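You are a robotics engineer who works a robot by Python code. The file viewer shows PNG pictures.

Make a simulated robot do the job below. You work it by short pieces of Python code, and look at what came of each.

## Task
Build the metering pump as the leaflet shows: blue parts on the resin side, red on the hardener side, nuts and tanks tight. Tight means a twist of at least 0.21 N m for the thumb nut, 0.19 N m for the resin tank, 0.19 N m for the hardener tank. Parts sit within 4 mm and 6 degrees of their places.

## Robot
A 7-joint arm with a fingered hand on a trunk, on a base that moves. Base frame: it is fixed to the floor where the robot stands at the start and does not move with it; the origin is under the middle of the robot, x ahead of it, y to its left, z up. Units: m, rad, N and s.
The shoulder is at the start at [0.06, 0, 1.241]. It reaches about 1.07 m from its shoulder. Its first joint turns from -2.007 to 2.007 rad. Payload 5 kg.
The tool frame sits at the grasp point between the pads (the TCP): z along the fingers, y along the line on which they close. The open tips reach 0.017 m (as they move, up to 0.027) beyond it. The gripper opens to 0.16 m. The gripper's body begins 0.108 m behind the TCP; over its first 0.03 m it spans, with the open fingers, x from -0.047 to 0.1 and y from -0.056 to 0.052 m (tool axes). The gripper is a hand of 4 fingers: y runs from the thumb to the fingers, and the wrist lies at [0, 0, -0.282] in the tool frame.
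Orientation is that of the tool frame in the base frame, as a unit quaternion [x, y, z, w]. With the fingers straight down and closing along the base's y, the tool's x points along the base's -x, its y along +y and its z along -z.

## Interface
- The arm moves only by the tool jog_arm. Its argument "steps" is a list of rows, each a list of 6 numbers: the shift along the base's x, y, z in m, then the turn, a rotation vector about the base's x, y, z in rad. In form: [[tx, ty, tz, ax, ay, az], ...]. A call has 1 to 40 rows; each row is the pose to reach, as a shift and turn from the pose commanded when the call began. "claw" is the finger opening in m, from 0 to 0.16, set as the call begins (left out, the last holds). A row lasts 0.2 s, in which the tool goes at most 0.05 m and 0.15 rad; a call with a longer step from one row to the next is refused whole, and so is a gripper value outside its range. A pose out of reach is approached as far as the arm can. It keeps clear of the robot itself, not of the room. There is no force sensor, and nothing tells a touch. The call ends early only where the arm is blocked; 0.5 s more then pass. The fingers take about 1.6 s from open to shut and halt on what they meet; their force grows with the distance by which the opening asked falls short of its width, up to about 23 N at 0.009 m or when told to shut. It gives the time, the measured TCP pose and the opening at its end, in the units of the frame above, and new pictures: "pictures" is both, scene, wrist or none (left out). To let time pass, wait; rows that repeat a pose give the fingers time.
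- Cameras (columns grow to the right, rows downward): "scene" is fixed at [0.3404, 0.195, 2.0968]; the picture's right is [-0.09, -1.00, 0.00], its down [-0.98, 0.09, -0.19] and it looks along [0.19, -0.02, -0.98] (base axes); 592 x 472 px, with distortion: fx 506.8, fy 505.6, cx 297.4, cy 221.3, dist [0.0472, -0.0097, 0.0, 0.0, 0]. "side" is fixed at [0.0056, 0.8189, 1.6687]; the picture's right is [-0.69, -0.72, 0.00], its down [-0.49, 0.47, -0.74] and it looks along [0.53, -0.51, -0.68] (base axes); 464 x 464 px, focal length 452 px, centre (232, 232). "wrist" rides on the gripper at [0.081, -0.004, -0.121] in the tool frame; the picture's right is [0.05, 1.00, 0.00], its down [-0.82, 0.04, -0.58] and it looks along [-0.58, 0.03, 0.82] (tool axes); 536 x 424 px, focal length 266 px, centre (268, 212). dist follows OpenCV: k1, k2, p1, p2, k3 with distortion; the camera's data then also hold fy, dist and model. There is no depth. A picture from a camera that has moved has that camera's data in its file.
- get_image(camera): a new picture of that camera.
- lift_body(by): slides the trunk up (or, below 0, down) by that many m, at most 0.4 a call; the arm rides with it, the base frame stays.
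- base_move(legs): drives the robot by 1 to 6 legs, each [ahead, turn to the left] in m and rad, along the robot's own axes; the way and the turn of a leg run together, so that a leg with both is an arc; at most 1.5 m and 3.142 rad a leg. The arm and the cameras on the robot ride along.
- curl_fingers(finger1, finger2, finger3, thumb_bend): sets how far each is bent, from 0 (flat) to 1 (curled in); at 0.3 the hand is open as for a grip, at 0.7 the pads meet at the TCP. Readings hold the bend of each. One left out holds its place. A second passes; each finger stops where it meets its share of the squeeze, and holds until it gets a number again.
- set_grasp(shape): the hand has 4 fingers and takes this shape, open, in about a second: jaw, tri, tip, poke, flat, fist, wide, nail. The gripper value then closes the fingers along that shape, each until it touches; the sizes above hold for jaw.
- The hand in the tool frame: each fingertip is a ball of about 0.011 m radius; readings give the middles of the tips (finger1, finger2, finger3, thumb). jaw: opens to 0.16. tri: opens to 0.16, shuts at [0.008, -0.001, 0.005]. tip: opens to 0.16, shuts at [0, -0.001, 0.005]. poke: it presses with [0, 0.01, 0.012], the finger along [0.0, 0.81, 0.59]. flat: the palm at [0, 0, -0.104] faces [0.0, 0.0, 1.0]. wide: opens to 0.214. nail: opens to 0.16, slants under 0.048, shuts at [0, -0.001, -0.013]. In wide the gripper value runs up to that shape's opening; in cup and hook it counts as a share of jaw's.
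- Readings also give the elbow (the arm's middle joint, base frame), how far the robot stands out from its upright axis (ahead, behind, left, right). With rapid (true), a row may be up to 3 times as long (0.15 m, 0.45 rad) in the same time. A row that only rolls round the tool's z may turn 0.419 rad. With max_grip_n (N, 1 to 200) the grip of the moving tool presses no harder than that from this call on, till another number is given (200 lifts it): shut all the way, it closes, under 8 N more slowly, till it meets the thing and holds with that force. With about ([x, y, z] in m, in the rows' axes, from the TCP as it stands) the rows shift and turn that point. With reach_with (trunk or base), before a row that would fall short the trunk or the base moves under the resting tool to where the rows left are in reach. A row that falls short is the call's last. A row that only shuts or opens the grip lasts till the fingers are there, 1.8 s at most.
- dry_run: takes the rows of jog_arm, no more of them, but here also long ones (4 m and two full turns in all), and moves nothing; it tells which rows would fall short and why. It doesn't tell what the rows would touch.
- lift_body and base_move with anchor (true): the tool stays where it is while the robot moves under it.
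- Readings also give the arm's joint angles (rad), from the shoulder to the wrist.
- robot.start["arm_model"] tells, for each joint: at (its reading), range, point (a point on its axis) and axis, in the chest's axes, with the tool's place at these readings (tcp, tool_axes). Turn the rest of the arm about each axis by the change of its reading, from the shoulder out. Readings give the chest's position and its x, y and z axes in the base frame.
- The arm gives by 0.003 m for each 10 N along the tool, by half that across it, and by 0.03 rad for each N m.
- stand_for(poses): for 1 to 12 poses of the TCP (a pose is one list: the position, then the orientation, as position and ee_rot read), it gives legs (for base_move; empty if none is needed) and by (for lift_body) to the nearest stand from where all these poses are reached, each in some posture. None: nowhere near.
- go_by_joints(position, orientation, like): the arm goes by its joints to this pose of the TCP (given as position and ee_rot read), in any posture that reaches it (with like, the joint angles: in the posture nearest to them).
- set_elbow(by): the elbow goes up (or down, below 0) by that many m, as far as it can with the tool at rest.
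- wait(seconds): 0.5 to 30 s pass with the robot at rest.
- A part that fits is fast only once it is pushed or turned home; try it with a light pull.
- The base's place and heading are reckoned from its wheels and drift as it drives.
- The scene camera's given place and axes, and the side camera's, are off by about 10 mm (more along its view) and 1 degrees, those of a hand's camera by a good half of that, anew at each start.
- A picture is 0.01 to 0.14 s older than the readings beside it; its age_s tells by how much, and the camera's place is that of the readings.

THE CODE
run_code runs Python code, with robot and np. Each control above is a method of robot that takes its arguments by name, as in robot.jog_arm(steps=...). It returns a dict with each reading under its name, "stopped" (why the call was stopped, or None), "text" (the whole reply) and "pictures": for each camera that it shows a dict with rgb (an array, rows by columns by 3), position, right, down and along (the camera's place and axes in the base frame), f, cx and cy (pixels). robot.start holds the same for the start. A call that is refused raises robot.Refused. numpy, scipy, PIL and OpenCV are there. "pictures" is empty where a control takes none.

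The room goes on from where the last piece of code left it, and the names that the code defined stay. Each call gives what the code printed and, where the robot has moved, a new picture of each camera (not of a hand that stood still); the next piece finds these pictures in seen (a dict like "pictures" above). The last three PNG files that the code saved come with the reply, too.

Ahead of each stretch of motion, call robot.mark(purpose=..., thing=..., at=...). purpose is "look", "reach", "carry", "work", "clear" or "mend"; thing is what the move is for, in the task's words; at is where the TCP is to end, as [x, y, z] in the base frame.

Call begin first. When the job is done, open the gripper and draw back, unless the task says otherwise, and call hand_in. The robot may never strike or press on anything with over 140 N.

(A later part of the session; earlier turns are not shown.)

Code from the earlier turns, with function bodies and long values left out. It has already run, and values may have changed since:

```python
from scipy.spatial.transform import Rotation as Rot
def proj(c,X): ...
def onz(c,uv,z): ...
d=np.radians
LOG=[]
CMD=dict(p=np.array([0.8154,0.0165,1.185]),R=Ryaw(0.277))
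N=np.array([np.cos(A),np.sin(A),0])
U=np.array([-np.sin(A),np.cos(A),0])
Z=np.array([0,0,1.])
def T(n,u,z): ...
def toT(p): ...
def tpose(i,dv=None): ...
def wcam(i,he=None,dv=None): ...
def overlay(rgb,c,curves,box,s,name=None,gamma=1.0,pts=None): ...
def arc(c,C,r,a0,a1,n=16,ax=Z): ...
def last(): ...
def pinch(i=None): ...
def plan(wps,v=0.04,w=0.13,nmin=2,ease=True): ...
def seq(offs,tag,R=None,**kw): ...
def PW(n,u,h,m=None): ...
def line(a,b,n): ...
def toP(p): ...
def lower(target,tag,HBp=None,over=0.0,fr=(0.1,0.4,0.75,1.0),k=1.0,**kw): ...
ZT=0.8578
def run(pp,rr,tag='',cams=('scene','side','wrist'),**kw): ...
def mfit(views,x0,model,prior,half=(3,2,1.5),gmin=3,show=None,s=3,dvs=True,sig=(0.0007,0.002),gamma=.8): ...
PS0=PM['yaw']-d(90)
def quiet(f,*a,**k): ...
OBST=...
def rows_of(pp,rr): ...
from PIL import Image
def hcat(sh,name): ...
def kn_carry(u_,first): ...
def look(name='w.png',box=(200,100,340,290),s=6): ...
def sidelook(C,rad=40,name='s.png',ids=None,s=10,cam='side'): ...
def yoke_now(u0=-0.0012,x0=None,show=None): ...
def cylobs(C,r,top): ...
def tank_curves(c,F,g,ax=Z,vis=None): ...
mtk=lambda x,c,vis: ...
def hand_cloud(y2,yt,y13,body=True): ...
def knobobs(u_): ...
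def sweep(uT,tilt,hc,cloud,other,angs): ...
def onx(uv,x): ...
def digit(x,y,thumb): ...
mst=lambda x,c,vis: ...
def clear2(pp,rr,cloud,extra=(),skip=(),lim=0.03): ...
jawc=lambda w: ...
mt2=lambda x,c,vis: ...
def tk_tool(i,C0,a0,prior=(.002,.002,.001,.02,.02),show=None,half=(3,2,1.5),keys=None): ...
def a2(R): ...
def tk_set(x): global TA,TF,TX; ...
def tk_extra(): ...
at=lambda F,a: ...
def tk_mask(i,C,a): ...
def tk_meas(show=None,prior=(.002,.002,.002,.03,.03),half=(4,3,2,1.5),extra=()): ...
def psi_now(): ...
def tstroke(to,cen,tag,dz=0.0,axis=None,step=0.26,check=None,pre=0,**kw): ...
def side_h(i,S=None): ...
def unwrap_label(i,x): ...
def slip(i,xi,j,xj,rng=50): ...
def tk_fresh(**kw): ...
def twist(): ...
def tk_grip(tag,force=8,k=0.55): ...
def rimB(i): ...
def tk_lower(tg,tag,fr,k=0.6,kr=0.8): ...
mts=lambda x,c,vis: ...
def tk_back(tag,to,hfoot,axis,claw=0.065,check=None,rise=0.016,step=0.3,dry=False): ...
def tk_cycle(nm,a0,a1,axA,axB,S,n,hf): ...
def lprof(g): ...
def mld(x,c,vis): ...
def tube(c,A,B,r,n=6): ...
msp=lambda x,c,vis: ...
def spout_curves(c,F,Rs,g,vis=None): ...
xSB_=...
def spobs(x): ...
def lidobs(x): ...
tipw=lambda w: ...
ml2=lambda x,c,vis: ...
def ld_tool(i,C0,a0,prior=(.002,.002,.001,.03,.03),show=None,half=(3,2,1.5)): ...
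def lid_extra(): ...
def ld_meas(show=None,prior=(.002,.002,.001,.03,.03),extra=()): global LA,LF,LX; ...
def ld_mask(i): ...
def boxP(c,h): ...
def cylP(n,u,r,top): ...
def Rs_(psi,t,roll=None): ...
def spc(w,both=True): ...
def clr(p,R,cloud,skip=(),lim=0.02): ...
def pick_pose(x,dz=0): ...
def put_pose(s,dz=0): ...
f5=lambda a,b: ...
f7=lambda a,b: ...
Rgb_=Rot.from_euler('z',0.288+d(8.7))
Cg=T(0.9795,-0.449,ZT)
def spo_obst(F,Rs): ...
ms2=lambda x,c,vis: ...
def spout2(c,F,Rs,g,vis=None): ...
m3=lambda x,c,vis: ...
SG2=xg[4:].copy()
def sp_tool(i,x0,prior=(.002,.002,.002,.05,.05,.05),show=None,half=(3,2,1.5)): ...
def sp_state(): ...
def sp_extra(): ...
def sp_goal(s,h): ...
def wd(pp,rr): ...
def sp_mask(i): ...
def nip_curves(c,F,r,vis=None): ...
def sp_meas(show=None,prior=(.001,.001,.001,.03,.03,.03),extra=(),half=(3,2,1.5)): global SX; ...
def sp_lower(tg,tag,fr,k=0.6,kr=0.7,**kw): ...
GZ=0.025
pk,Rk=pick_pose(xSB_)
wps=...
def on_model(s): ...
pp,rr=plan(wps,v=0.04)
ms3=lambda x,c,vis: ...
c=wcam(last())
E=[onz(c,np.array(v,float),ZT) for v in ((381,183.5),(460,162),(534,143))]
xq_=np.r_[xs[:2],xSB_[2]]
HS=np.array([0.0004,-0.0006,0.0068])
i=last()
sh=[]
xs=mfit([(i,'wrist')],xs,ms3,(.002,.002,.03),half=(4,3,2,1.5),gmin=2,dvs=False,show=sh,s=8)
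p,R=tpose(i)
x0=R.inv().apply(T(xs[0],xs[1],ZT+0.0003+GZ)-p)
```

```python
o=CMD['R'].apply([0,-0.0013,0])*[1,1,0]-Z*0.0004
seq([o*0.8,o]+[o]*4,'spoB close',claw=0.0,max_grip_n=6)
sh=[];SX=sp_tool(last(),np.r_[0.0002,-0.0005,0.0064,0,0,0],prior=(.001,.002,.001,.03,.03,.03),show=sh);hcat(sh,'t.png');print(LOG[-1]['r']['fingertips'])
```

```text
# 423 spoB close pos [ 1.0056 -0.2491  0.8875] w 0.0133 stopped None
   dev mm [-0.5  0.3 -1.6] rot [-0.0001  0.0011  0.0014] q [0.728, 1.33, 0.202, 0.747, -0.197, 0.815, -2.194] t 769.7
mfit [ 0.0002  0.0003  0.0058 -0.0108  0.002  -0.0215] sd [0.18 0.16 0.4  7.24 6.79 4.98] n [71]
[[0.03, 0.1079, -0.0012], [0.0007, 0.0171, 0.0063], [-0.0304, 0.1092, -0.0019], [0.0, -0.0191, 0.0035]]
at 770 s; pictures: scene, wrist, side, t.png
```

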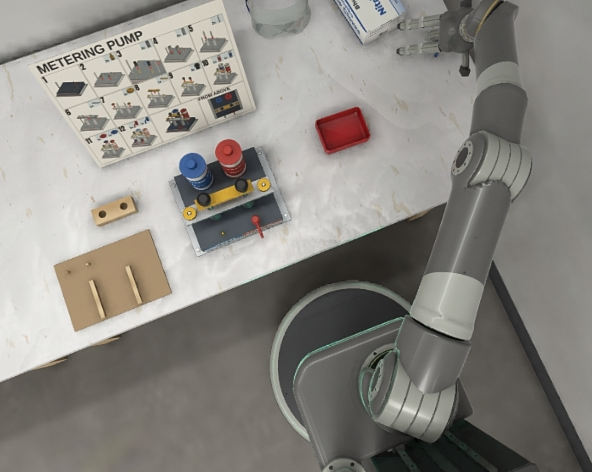

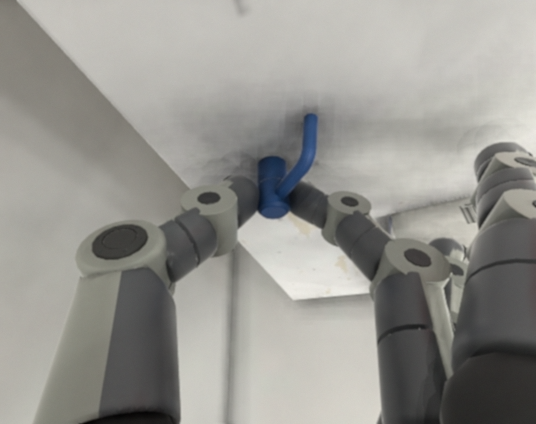

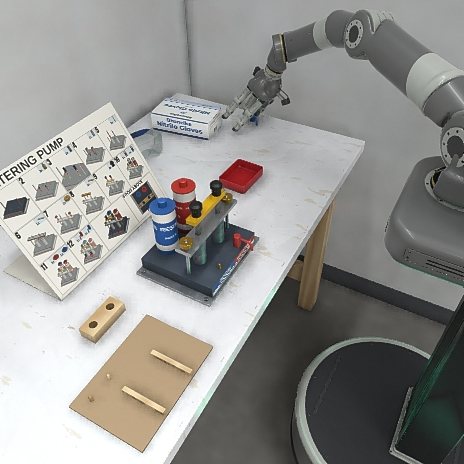

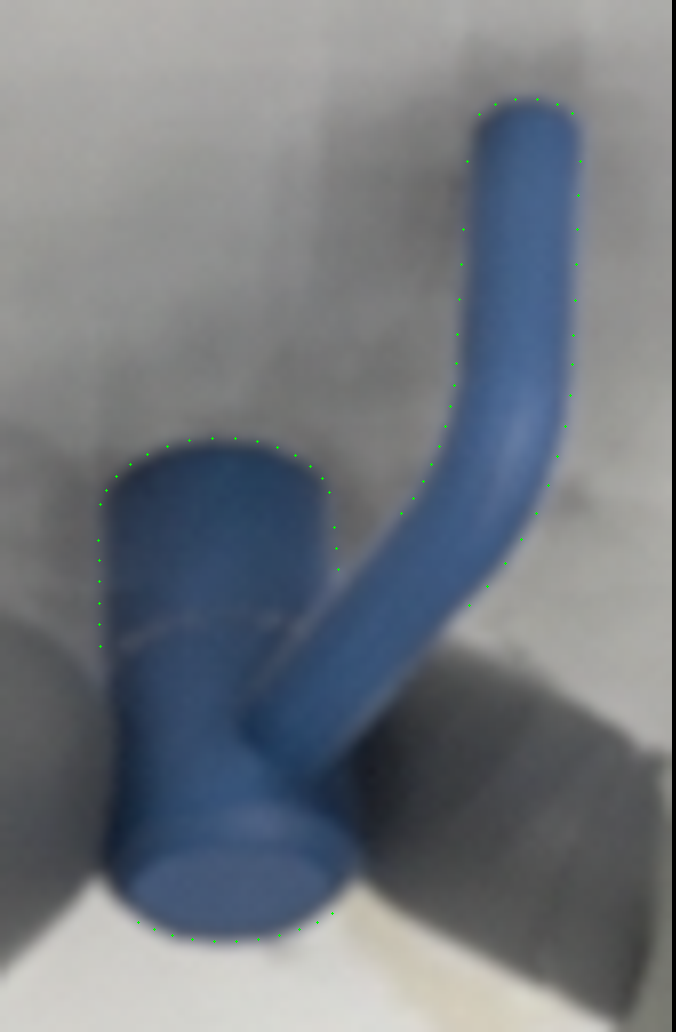

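```python
OBST.pop('spoB',None)
robot.mark(purpose='carry',thing='blue spout',at=[float(v) for v in put_pose(1)[0]])
seq([Z*0.004,Z*0.013-N*0.001,Z*0.028-N*0.006,Z*0.04-N*0.012],'spoB lift',max_grip_n=8)
sh=[];SX=sp_tool(last(),SX,prior=(.001,.002,.001,.05,.05,.05),show=sh);hcat(sh,'t.png');print(LOG[-1]['r']['fingertips'])
ph,Rb=sp_goal(1,0.0245);print(toP(ph),np.degrees((Rb*put_pose(1)[1].inv()).as_rotvec()))
wps=[(T(0.78,-0.42,0.965),Rs_(PS0+d(78),d(21))),(PW(-0.05,-0.30,0.08),Rs_(PS0+d(96),d(13))),(PW(-0.083,-0.16,0.08),Rs_(PS0+d(104),d(11))),(PW(-0.078,-0.05,0.08),Rs_(PS0+d(106),d(15))),(PW(-0.070,0.018,0.074),Rs_(PS0+d(109),d(22))),(ph+Z*0.006-N*0.004-U*0.002,Rb),(ph,Rb)]
pp,rr=plan(wps,v=0.036)
print(len(pp),robot.dry_run(steps=rows_of(pp,rr))['text'][:200]);clear2(pp,rr,spc(0.014),extra=sp_extra());print(wd(pp,rr).round(3))
for h in (0.0245,0.012,0.002): print(h,clr(*sp_goal(1,h),spc(0.014),skip=('nipB',)),clr(*sp_goal(1,h),spc(0.026),skip=('nipB',)))
```

```text
# 424 spoB lift pos [ 0.9929 -0.2537  0.9261] w 0.0134 stopped None
   dev mm [-1.7 -0.9 -3. ] rot [ 0.0003 -0.0008 -0.0006] q [0.756, 1.22, 0.211, 0.869, -0.194, 0.803, -2.194] t 771.0
mfit [ 0.0005  0.0002  0.0049 -0.0048 -0.0029 -0.0163] sd [0.16 0.16 0.36 6.49 6.44 4.65] n [71]
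[[0.0308, 0.1031, 0.0018], [0.0007, 0.0171, 0.0063], [-0.0296, 0.103, 0.0006], [0.0, -0.0191, 0.0035]]
[-0.0544  0.0408  0.0542] [-0.1176  0.2251 -0.4884]
25 every row is in reach
fingertips at the last pose, as now bent (base frame): [[0.45, 0.409, 0.942], [0.527, 0.362, 0.946], [0.492, 0.443, 0.967], [0.55, 0.333, 0.946]]
  clearance spoRon 20 mm at row 20/25 [0.008, -0.001, 0.022]
  clearance bridge 8 mm at row 24/25 [-0.016, -0.062, -0.034]
  clearance nipB 8 mm at row 24/25 [0.008, -0.001, 0.022]
  clearance block 22 mm at row 24/25 [0.008, -0.001, 0.022]
  clearance pisR 27 mm at row 24/25 [-0.016, -0.071, -0.042]
  clearance yoke 28 mm at row 24/25 [-0.016, -0.068, -0.06]
  clearance knR 26 mm at row 24/25 [-0.047, -0.056, -0.108]
  clearance barB 19 mm at row 24/25 [-0.004, -0.022, 0.016]
  clearance barR 20 mm at row 24/25 [-0.016, -0.068, -0.037]
[0.725 0.695 0.666 0.636 0.608 0.58  0.552 0.525 0.497 0.471 0.446 0.424 0.404 0.386 0.369 0.356 0.35  0.345 0.343 0.345 0.346 0.345 0.351 0.359 0.364]
0.0245 {'bridge': 8, 'barB': 19, 'barR': 20} {'bridge': 8, 'barB': 19, 'barR': 19}
0.012 {'block': 19, 'bridge': 7, 'barB': 19, 'barR': 15} {'block': 19, 'bridge': 6, 'barB': 19, 'barR': 13}
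0.002 {'block': 9, 'bridge': 8, 'barB': 19, 'barR': 15} {'block': 9, 'bridge': 7, 'barB': 19, 'barR': 13}
at 771 s; pictures: scene, wrist, side, t.png
```

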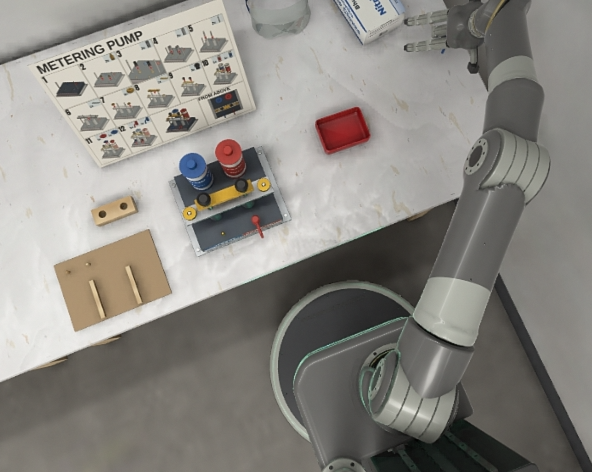

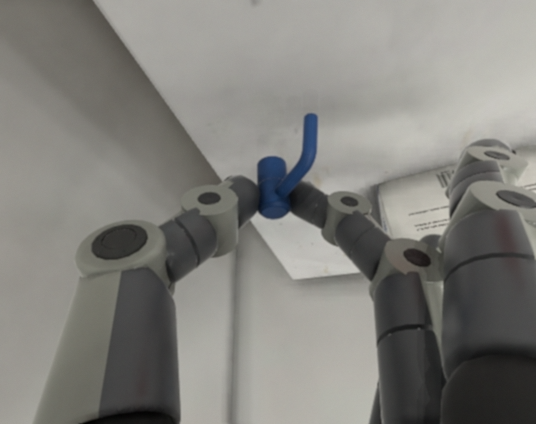

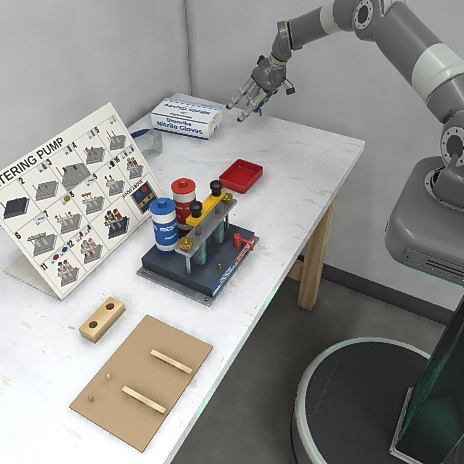

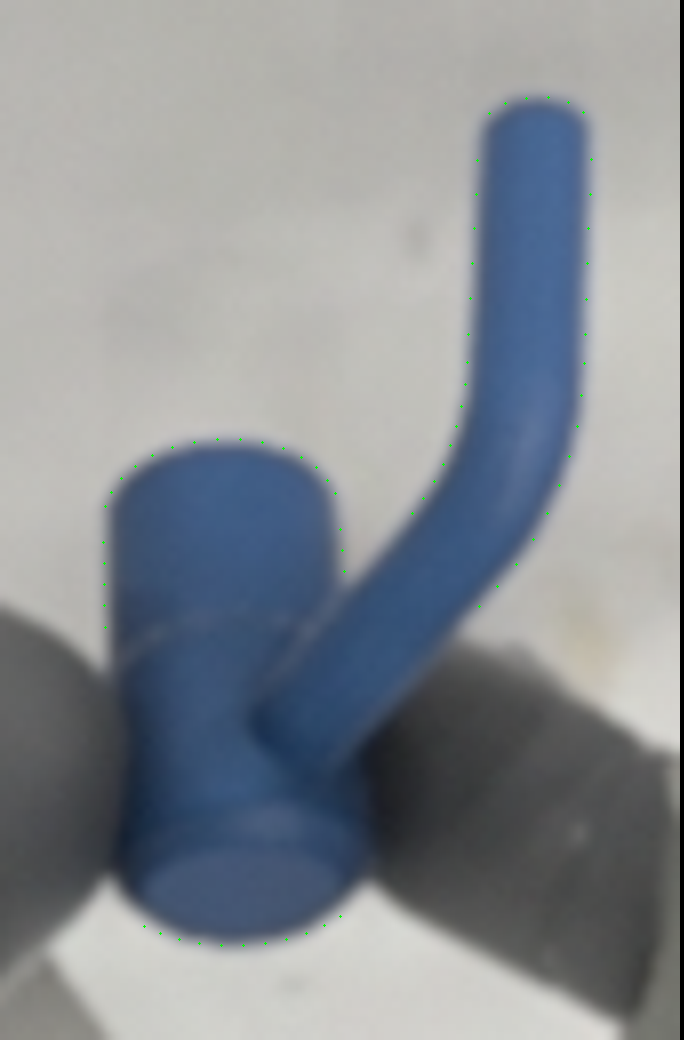

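```python
wps[-1]=(ph-N*0.0015,Rb);wps[-2]=(ph+Z*0.006-N*0.006-U*0.002,Rb)
pp,rr=plan(wps,v=0.035)
run(pp,rr,'spoB over nipple')
EXS=[((-0.0532,-0.0418),0.01,0,0.036)]
sh=[];F=sp_meas(sh,extra=EXS);hcat(sh,'t.png')
i=last();c=wcam(i);u_,v_=proj(c,PW(-0.0532,0.0418,0.012)).astype(int)
Image.fromarray(np.array(overlay(LOG[i]['pics']['wrist']['rgb'],c,list(nip_curves(c,PW(-0.0532,0.0418,0.0027),0.0039).values()),(u_-35,v_-35,u_+35,v_+35),12,gamma=0.55))).save('u.png')
sidelook(PW(-0.04,0.02,0.05),rad=45,name='s.png',s=10)
```

```text
# 425 spoB over nipple pos [0.5348 0.3465 0.9502] w 0.0133 stopped None
   dev mm [-1.9 -0.  -0.7] rot [0.0037 0.0011 0.0004] q [-0.426, 0.456, 0.051, 2.388, -0.054, -0.138, -1.389] t 776.6
   spout foot [-55.7  41.6  24.7] rot err deg (n,u,z) [ 0.7 -0.8 -0.2] in hand [0.9 0.1 4.3] [-0.004 -0.023 -0.011] dev [-0.9 -0.2 -0.2] dv [ 0.4 -0.   0.8 -0.6  3.4  1.7] w 0.0133
at 777 s; pictures: scene, wrist, side, t.png, u.png, s.png
```

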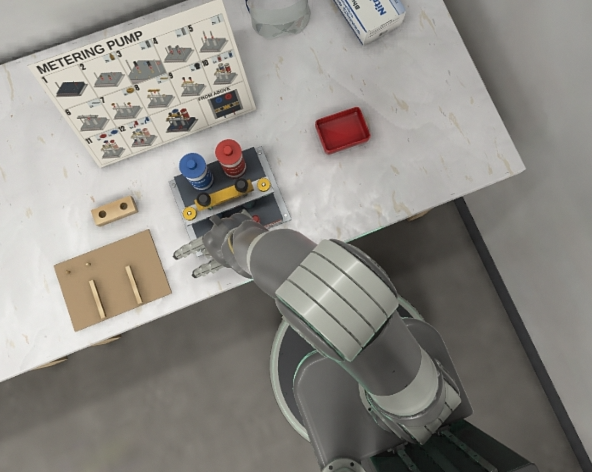

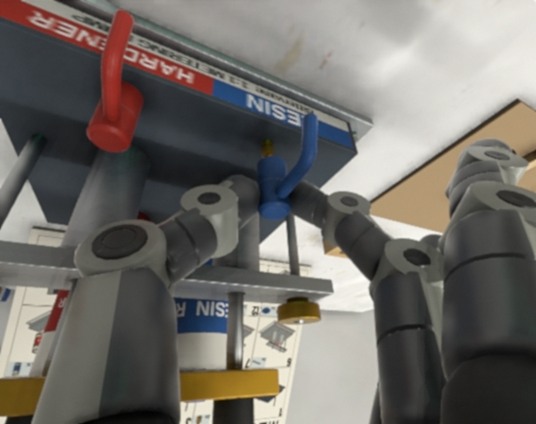

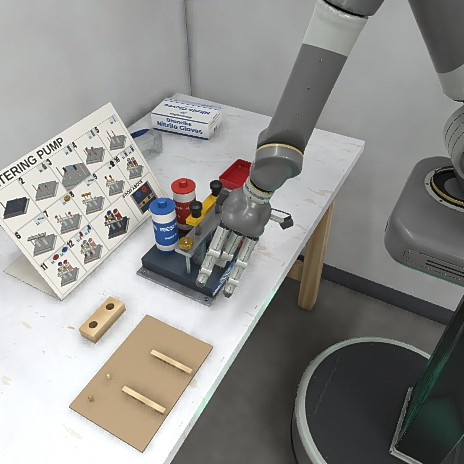

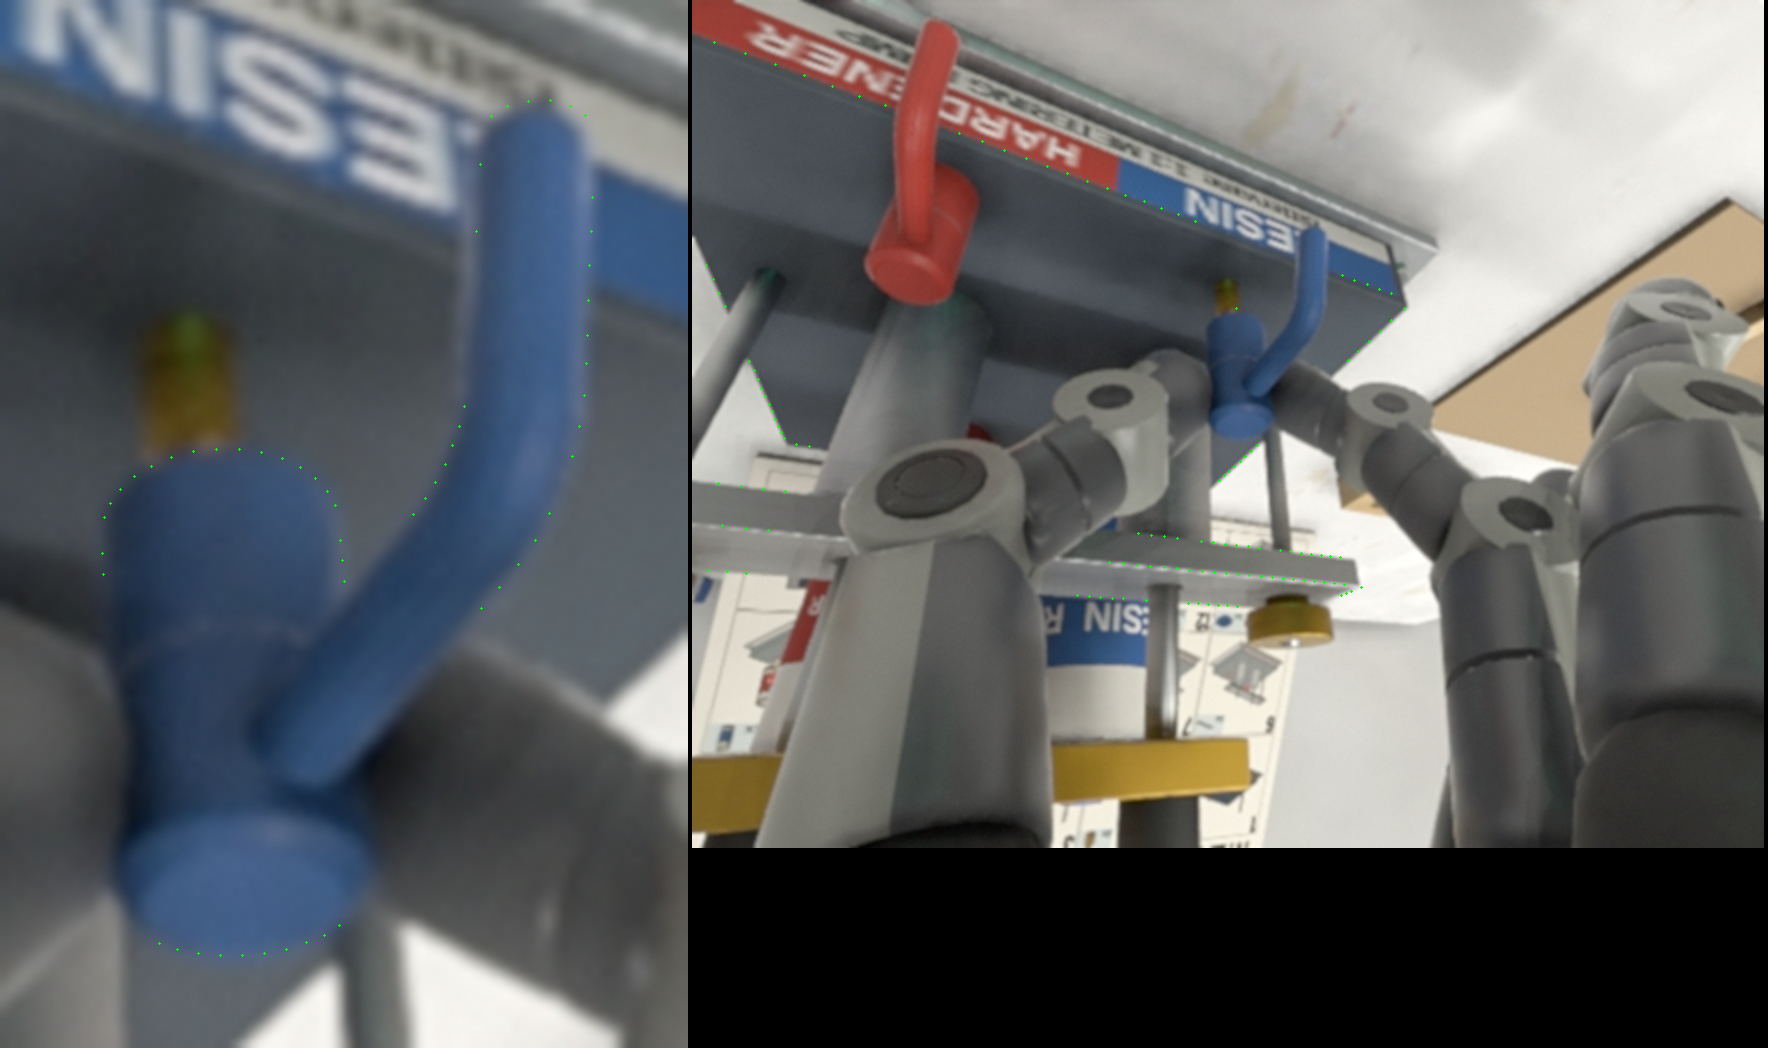

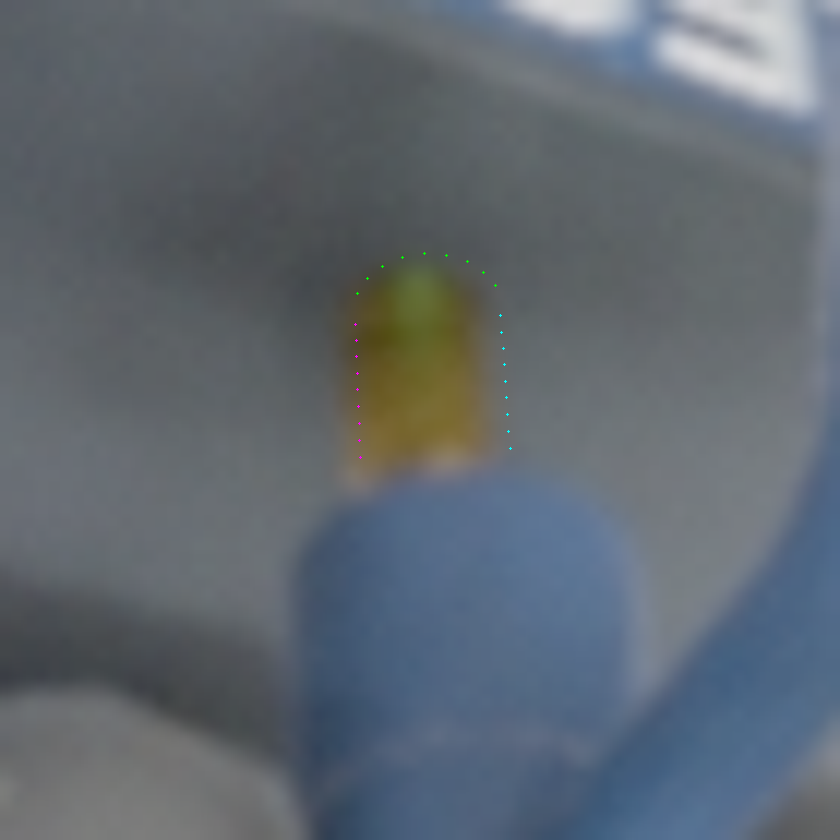

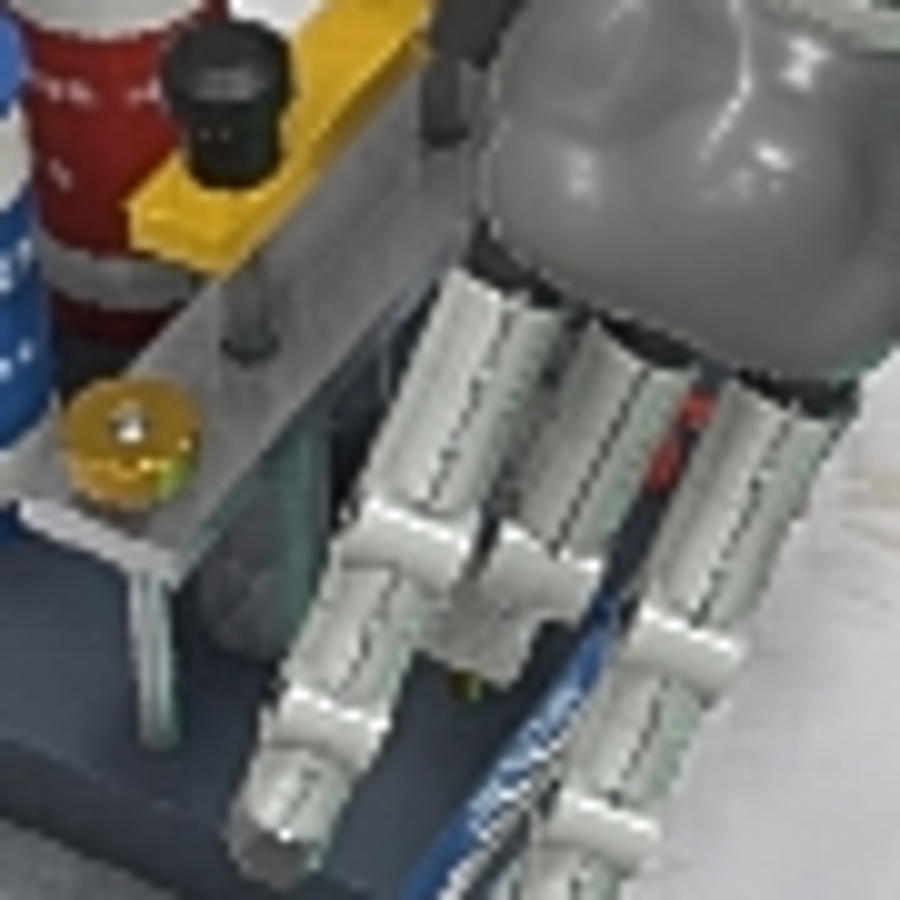

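```python
SXd=SX.copy();SXb=quiet(sp_tool,424,SX,prior=(.001,.002,.001,.05,.05,.05));SX=(SXb*0.7+SXd*0.3)
Rs,Ff=sp_state();p,R=tpose(last());print((1000*toP(p+R.apply(Ff))).round(1))
NB=(-0.0529,0.0411)
sp_lower(PW(*NB,0.0175),'spoB near',(0.15,0.5,0.85,1.0),k=0.5,kr=0.5)
SXk=SX.copy()
def sp_check(name='t.png'):
    global SX
    sh=[];F=sp_meas(sh,extra=EXS);SXm=SX.copy();SX=SXk.copy();Rs,Ff=sp_state();p,R=tpose(last());print('   foot with the kept grip',(1000*toP(p+R.apply(Ff))).round(1))
    i=last();c=wcam(i);u_,v_=proj(c,PW(*NB,0.012)).astype(int)
    sh[1]=overlay(LOG[i]['pics']['wrist']['rgb'],c,list(nip_curves(c,PW(*NB,0.003),0.0039).values())+[arc(c,PW(*NB,0.003),0.0088,-90,90,15)],(u_-35,v_-35,u_+35,v_+35),12,gamma=0.55);hcat(sh,name)
sp_check()
```

```text
[-55.8  41.6  24.5]
# 426 spoB near pos [0.5385 0.3455 0.944 ] w 0.0133 stopped None
   dev mm [-1.  -1.3 -0. ] rot [-0.0006  0.0051  0.0032] q [-0.435, 0.476, 0.038, 2.375, -0.052, -0.141, -1.391] t 777.6
   spout foot [-53.5  39.2  19.2] rot err deg (n,u,z) [-0.9 -1.2  0.6] in hand [1.3 0.6 3.5] [ 0.011 -0.024 -0.034] dev [-0.8 -1.5  0.6] dv [ 1.  -0.5  0.7 -0.5  2.6  0.7] w 0.0133
   foot with the kept grip [-53.1  39.6  18.5]
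at 778 s; pictures: scene, wrist, side, t.png
```

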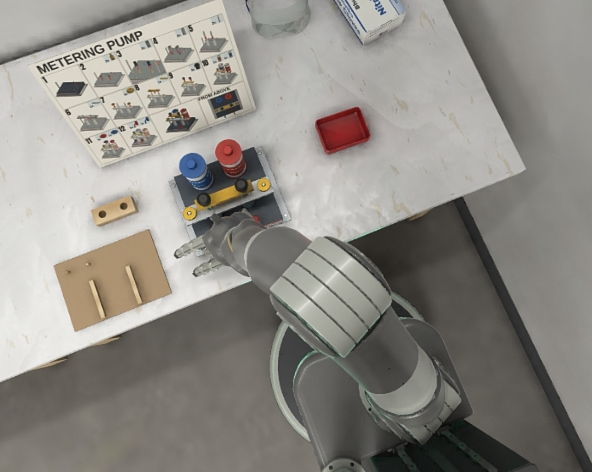

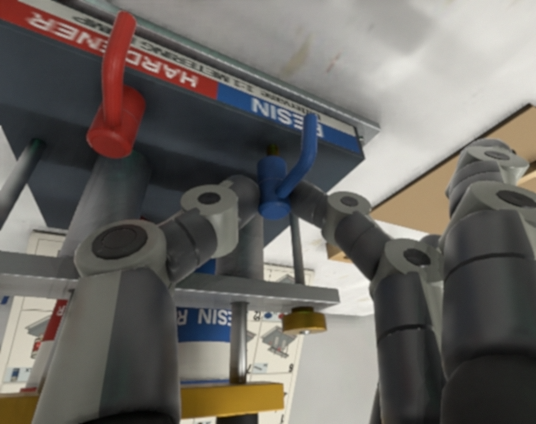

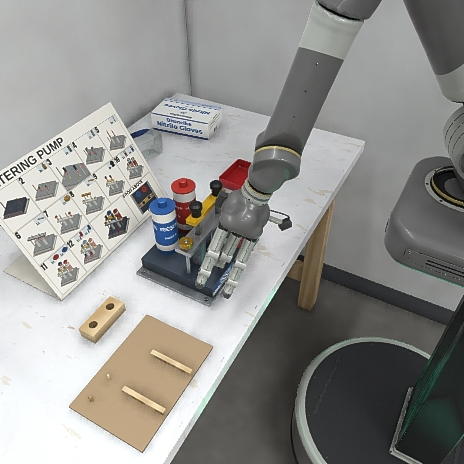

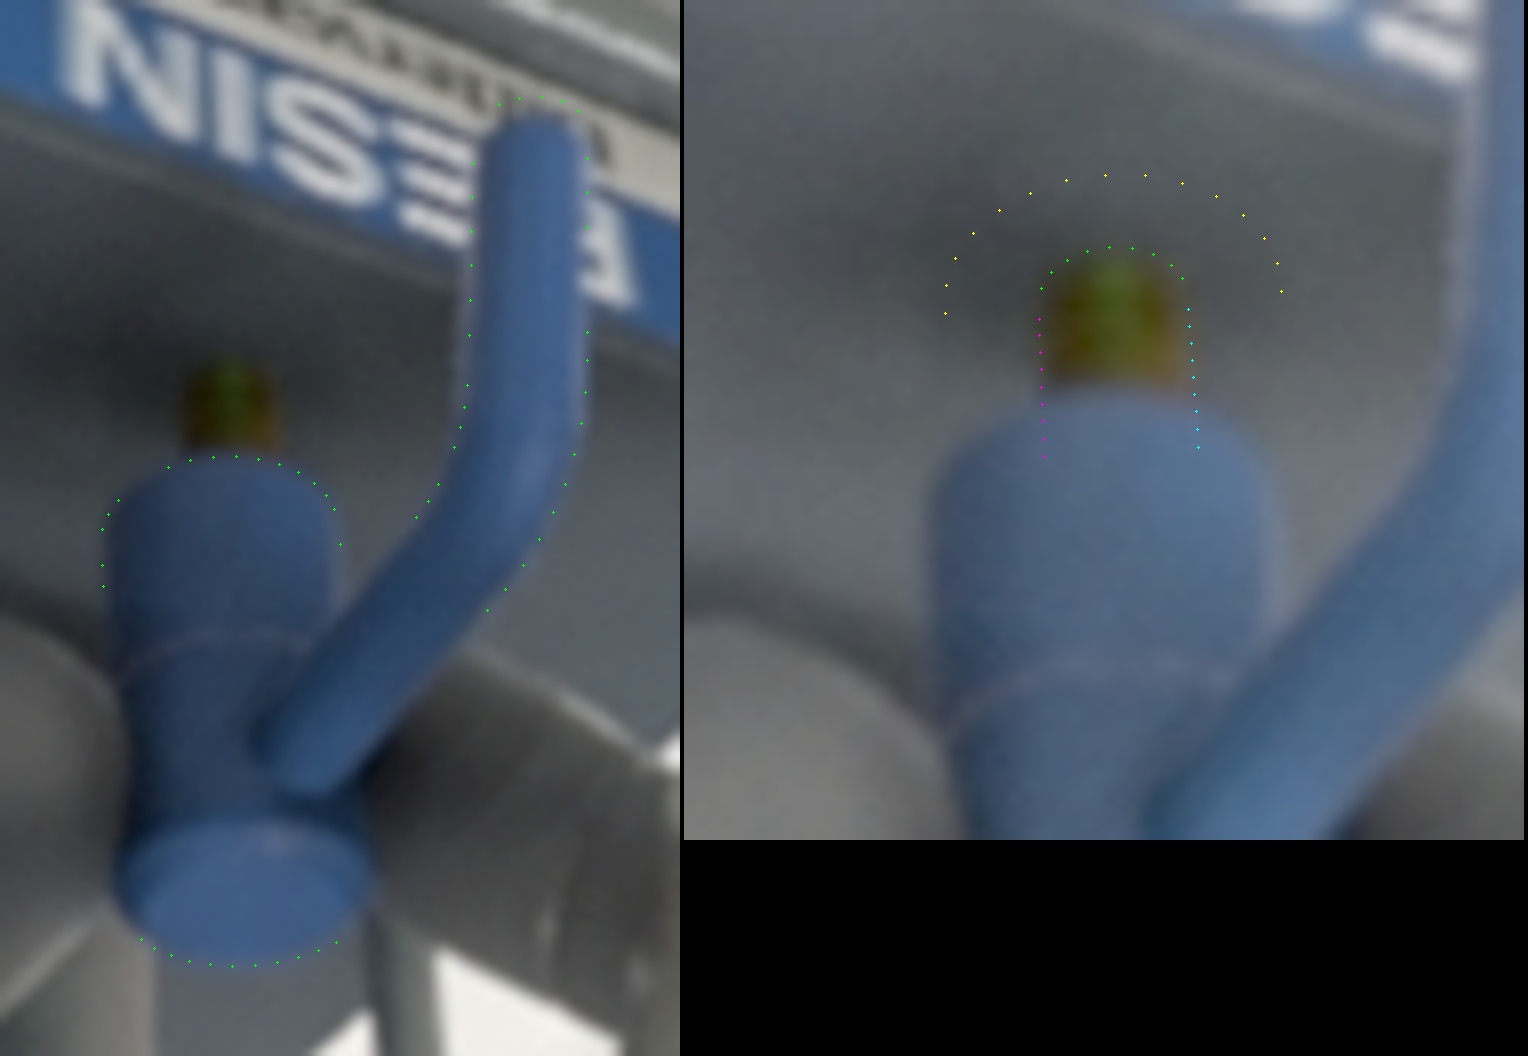

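```python
sp_lower(PW(*NB,0.009),'spoB on',(0.05,0.2,0.45,0.75,1.0),k=0.45,kr=0.3)
sp_check()
```

```text
# 427 spoB on pos [0.5381 0.3483 0.9344] w 0.0132 stopped None
   dev mm [-1.2  0.5 -0.5] rot [-0.0006  0.0059  0.0036] q [-0.452, 0.506, 0.026, 2.368, -0.04, -0.168, -1.384] t 779.0
   spout foot [-53.4  41.5   9.6] rot err deg (n,u,z) [0.9 0.9 0.6] in hand [ 0.8 -0.6  3.7] [-0.027 -0.003 -0.014] dev [-0.8 -0.1  0.2] dv [ 0.5 -0.7  0.9 -1.2  2.7  0.7] w 0.0132
   foot with the kept grip [-53.   42.    8.9]
at 779 s; pictures: scene, wrist, side, t.png
```

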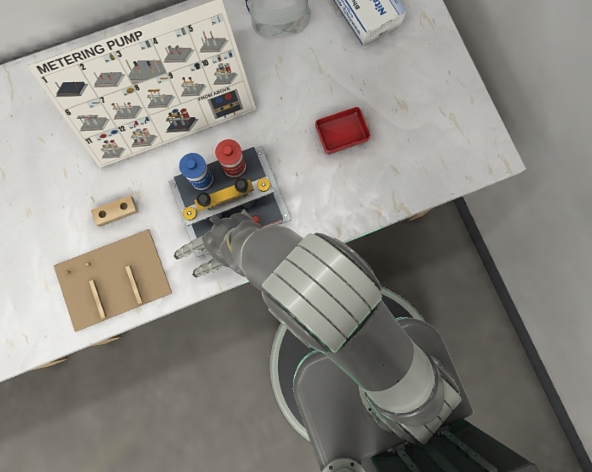

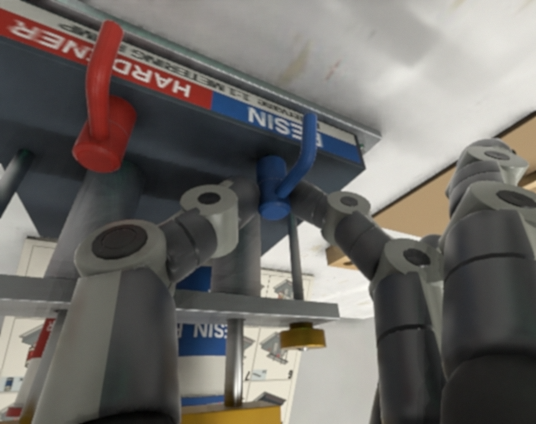

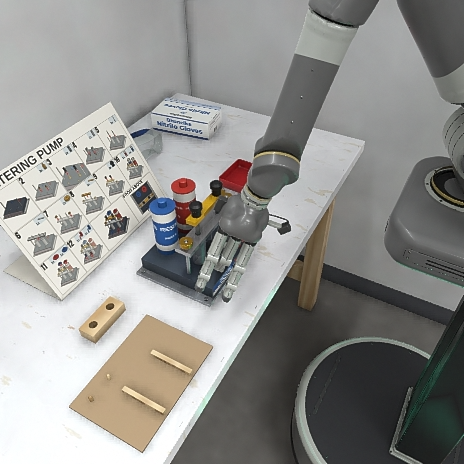

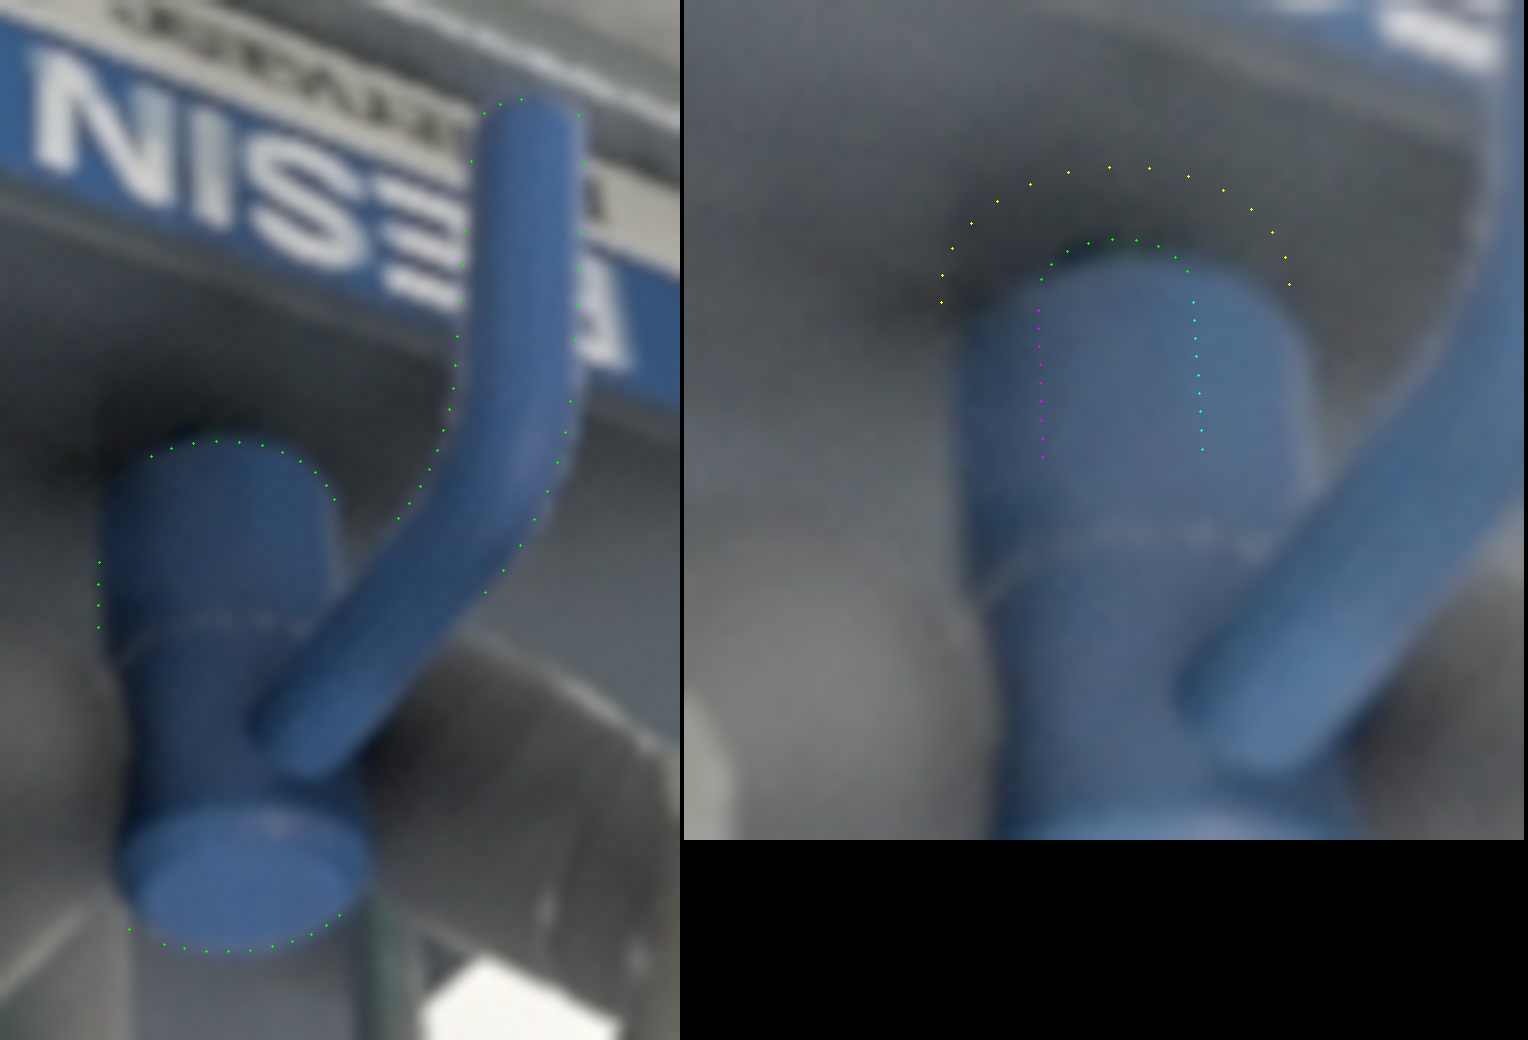

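```python
robot.mark(purpose='work',thing='blue spout',at=[float(v) for v in CMD['p']-Z*0.006])
sp_lower(PW(NB[0],NB[1]+0.0003,-0.001),'spoB down',(0.1,0.3,0.55,0.8,1.0),k=0.0,kr=0.3,max_grip_n=16)
sp_check();print(LOG[-1]['r']['fingertips'])
```

```text
# 428 spoB down pos [0.5377 0.3487 0.9272] w 0.0133 stopped None
   dev mm [-1.8  1.4  2.2] rot [-0.0012  0.0021  0.004 ] q [-0.449, 0.527, 0.026, 2.367, -0.037, -0.195, -1.377] t 780.2
   spout foot [-52.5  42.6   3.2] rot err deg (n,u,z) [-0.1  0.3  1.4] in hand [-0.   0.4  4. ] [-0.016  0.    -0.035] dev [-0.6  0.8  3.5] dv [ 0.4 -0.5  1.2 -0.8  1.9  0.3] w 0.0133
   foot with the kept grip [-52.7  42.3   2.3]
[[0.0292, 0.1084, -0.0009], [-0.0004, 0.016, 0.0052], [-0.0304, 0.1077, -0.0008], [0.0, -0.0179, 0.005]]
at 780 s; pictures: scene, wrist, side, t.png
```

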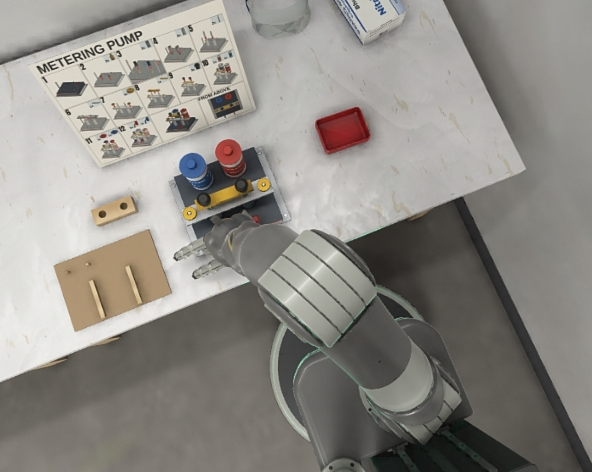

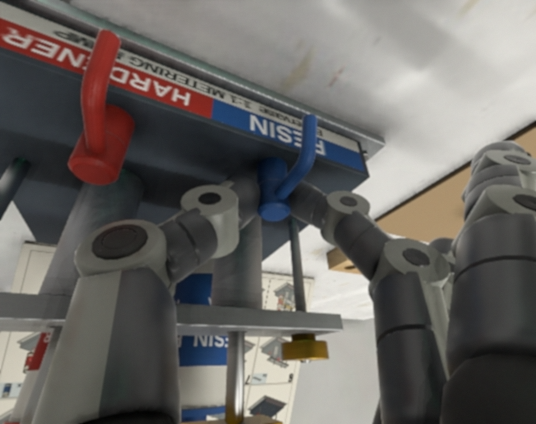

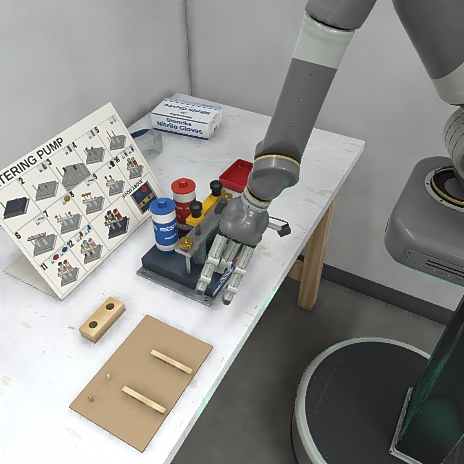

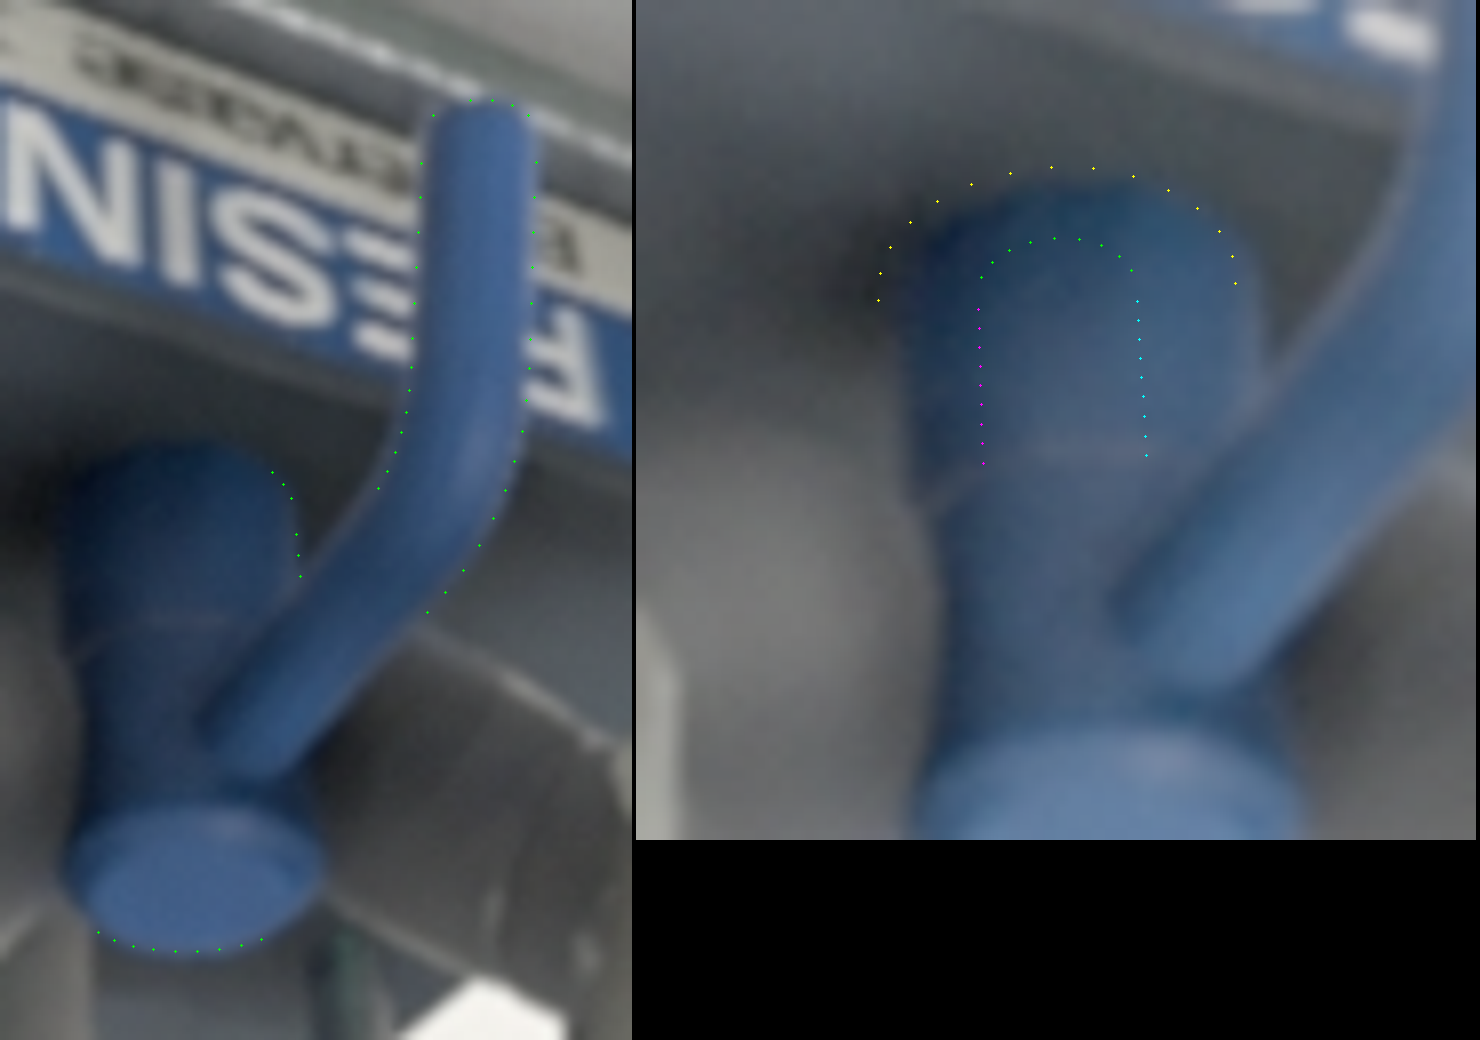

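```python
seq([-Z*0.0014,-Z*0.003,-Z*0.0045],'spoB press',max_grip_n=18)
sp_check('u.png');i0=last()
seq([Z*0.003,Z*0.006,Z*0.009,Z*0.0105,Z*0.0115],'spoB pull',max_grip_n=7)
sp_check();print(LOG[-1]['r']['fingertips'])
```

```text
# 429 spoB press pos [0.5389 0.3483 0.9262] w 0.0147 stopped None
   dev mm [-0.6  1.   5.7] rot [0.0035 0.0018 0.0027] q [-0.449, 0.532, 0.026, 2.365, -0.037, -0.201, -1.375] t 781.0
   spout foot [-51.9  42.7   2.7] rot err deg (n,u,z) [-0.3  0.2  1.4] in hand [-0.4  0.7  3.5] [-0.011  0.002 -0.036] dev [-0.2  0.6  6.9] dv [-0.2  0.1  0.8 -1.2  1.8  1.6] w 0.0147
   foot with the kept grip [-52.1  42.2   1.3]
# 430 spoB pull pos [0.5372 0.348  0.9311] w 0.0131 stopped None
   dev mm [-2.3  0.7 -0.9] rot [-0.0023  0.0064  0.0018] q [-0.449, 0.513, 0.026, 2.368, -0.044, -0.176, -1.377] t 782.3
   spout foot [-53.4  41.7   7.4] rot err deg (n,u,z) [-0.2  0.4  1.3] in hand [0.7 0.  4. ] [-0.016 -0.002 -0.035] dev [-0.9  0.5  1. ] dv [ 1.7 -0.2  2.  -0.6  1.6  0.6] w 0.0131
   foot with the kept grip [-53.   42.    6.8]
[[0.0292, 0.1084, -0.0009], [0.0004, 0.0173, 0.0055], [-0.0304, 0.1077, -0.0008], [0.0008, -0.0179, 0.0045]]
at 782 s; pictures: scene, wrist, side, u.png, t.png
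```

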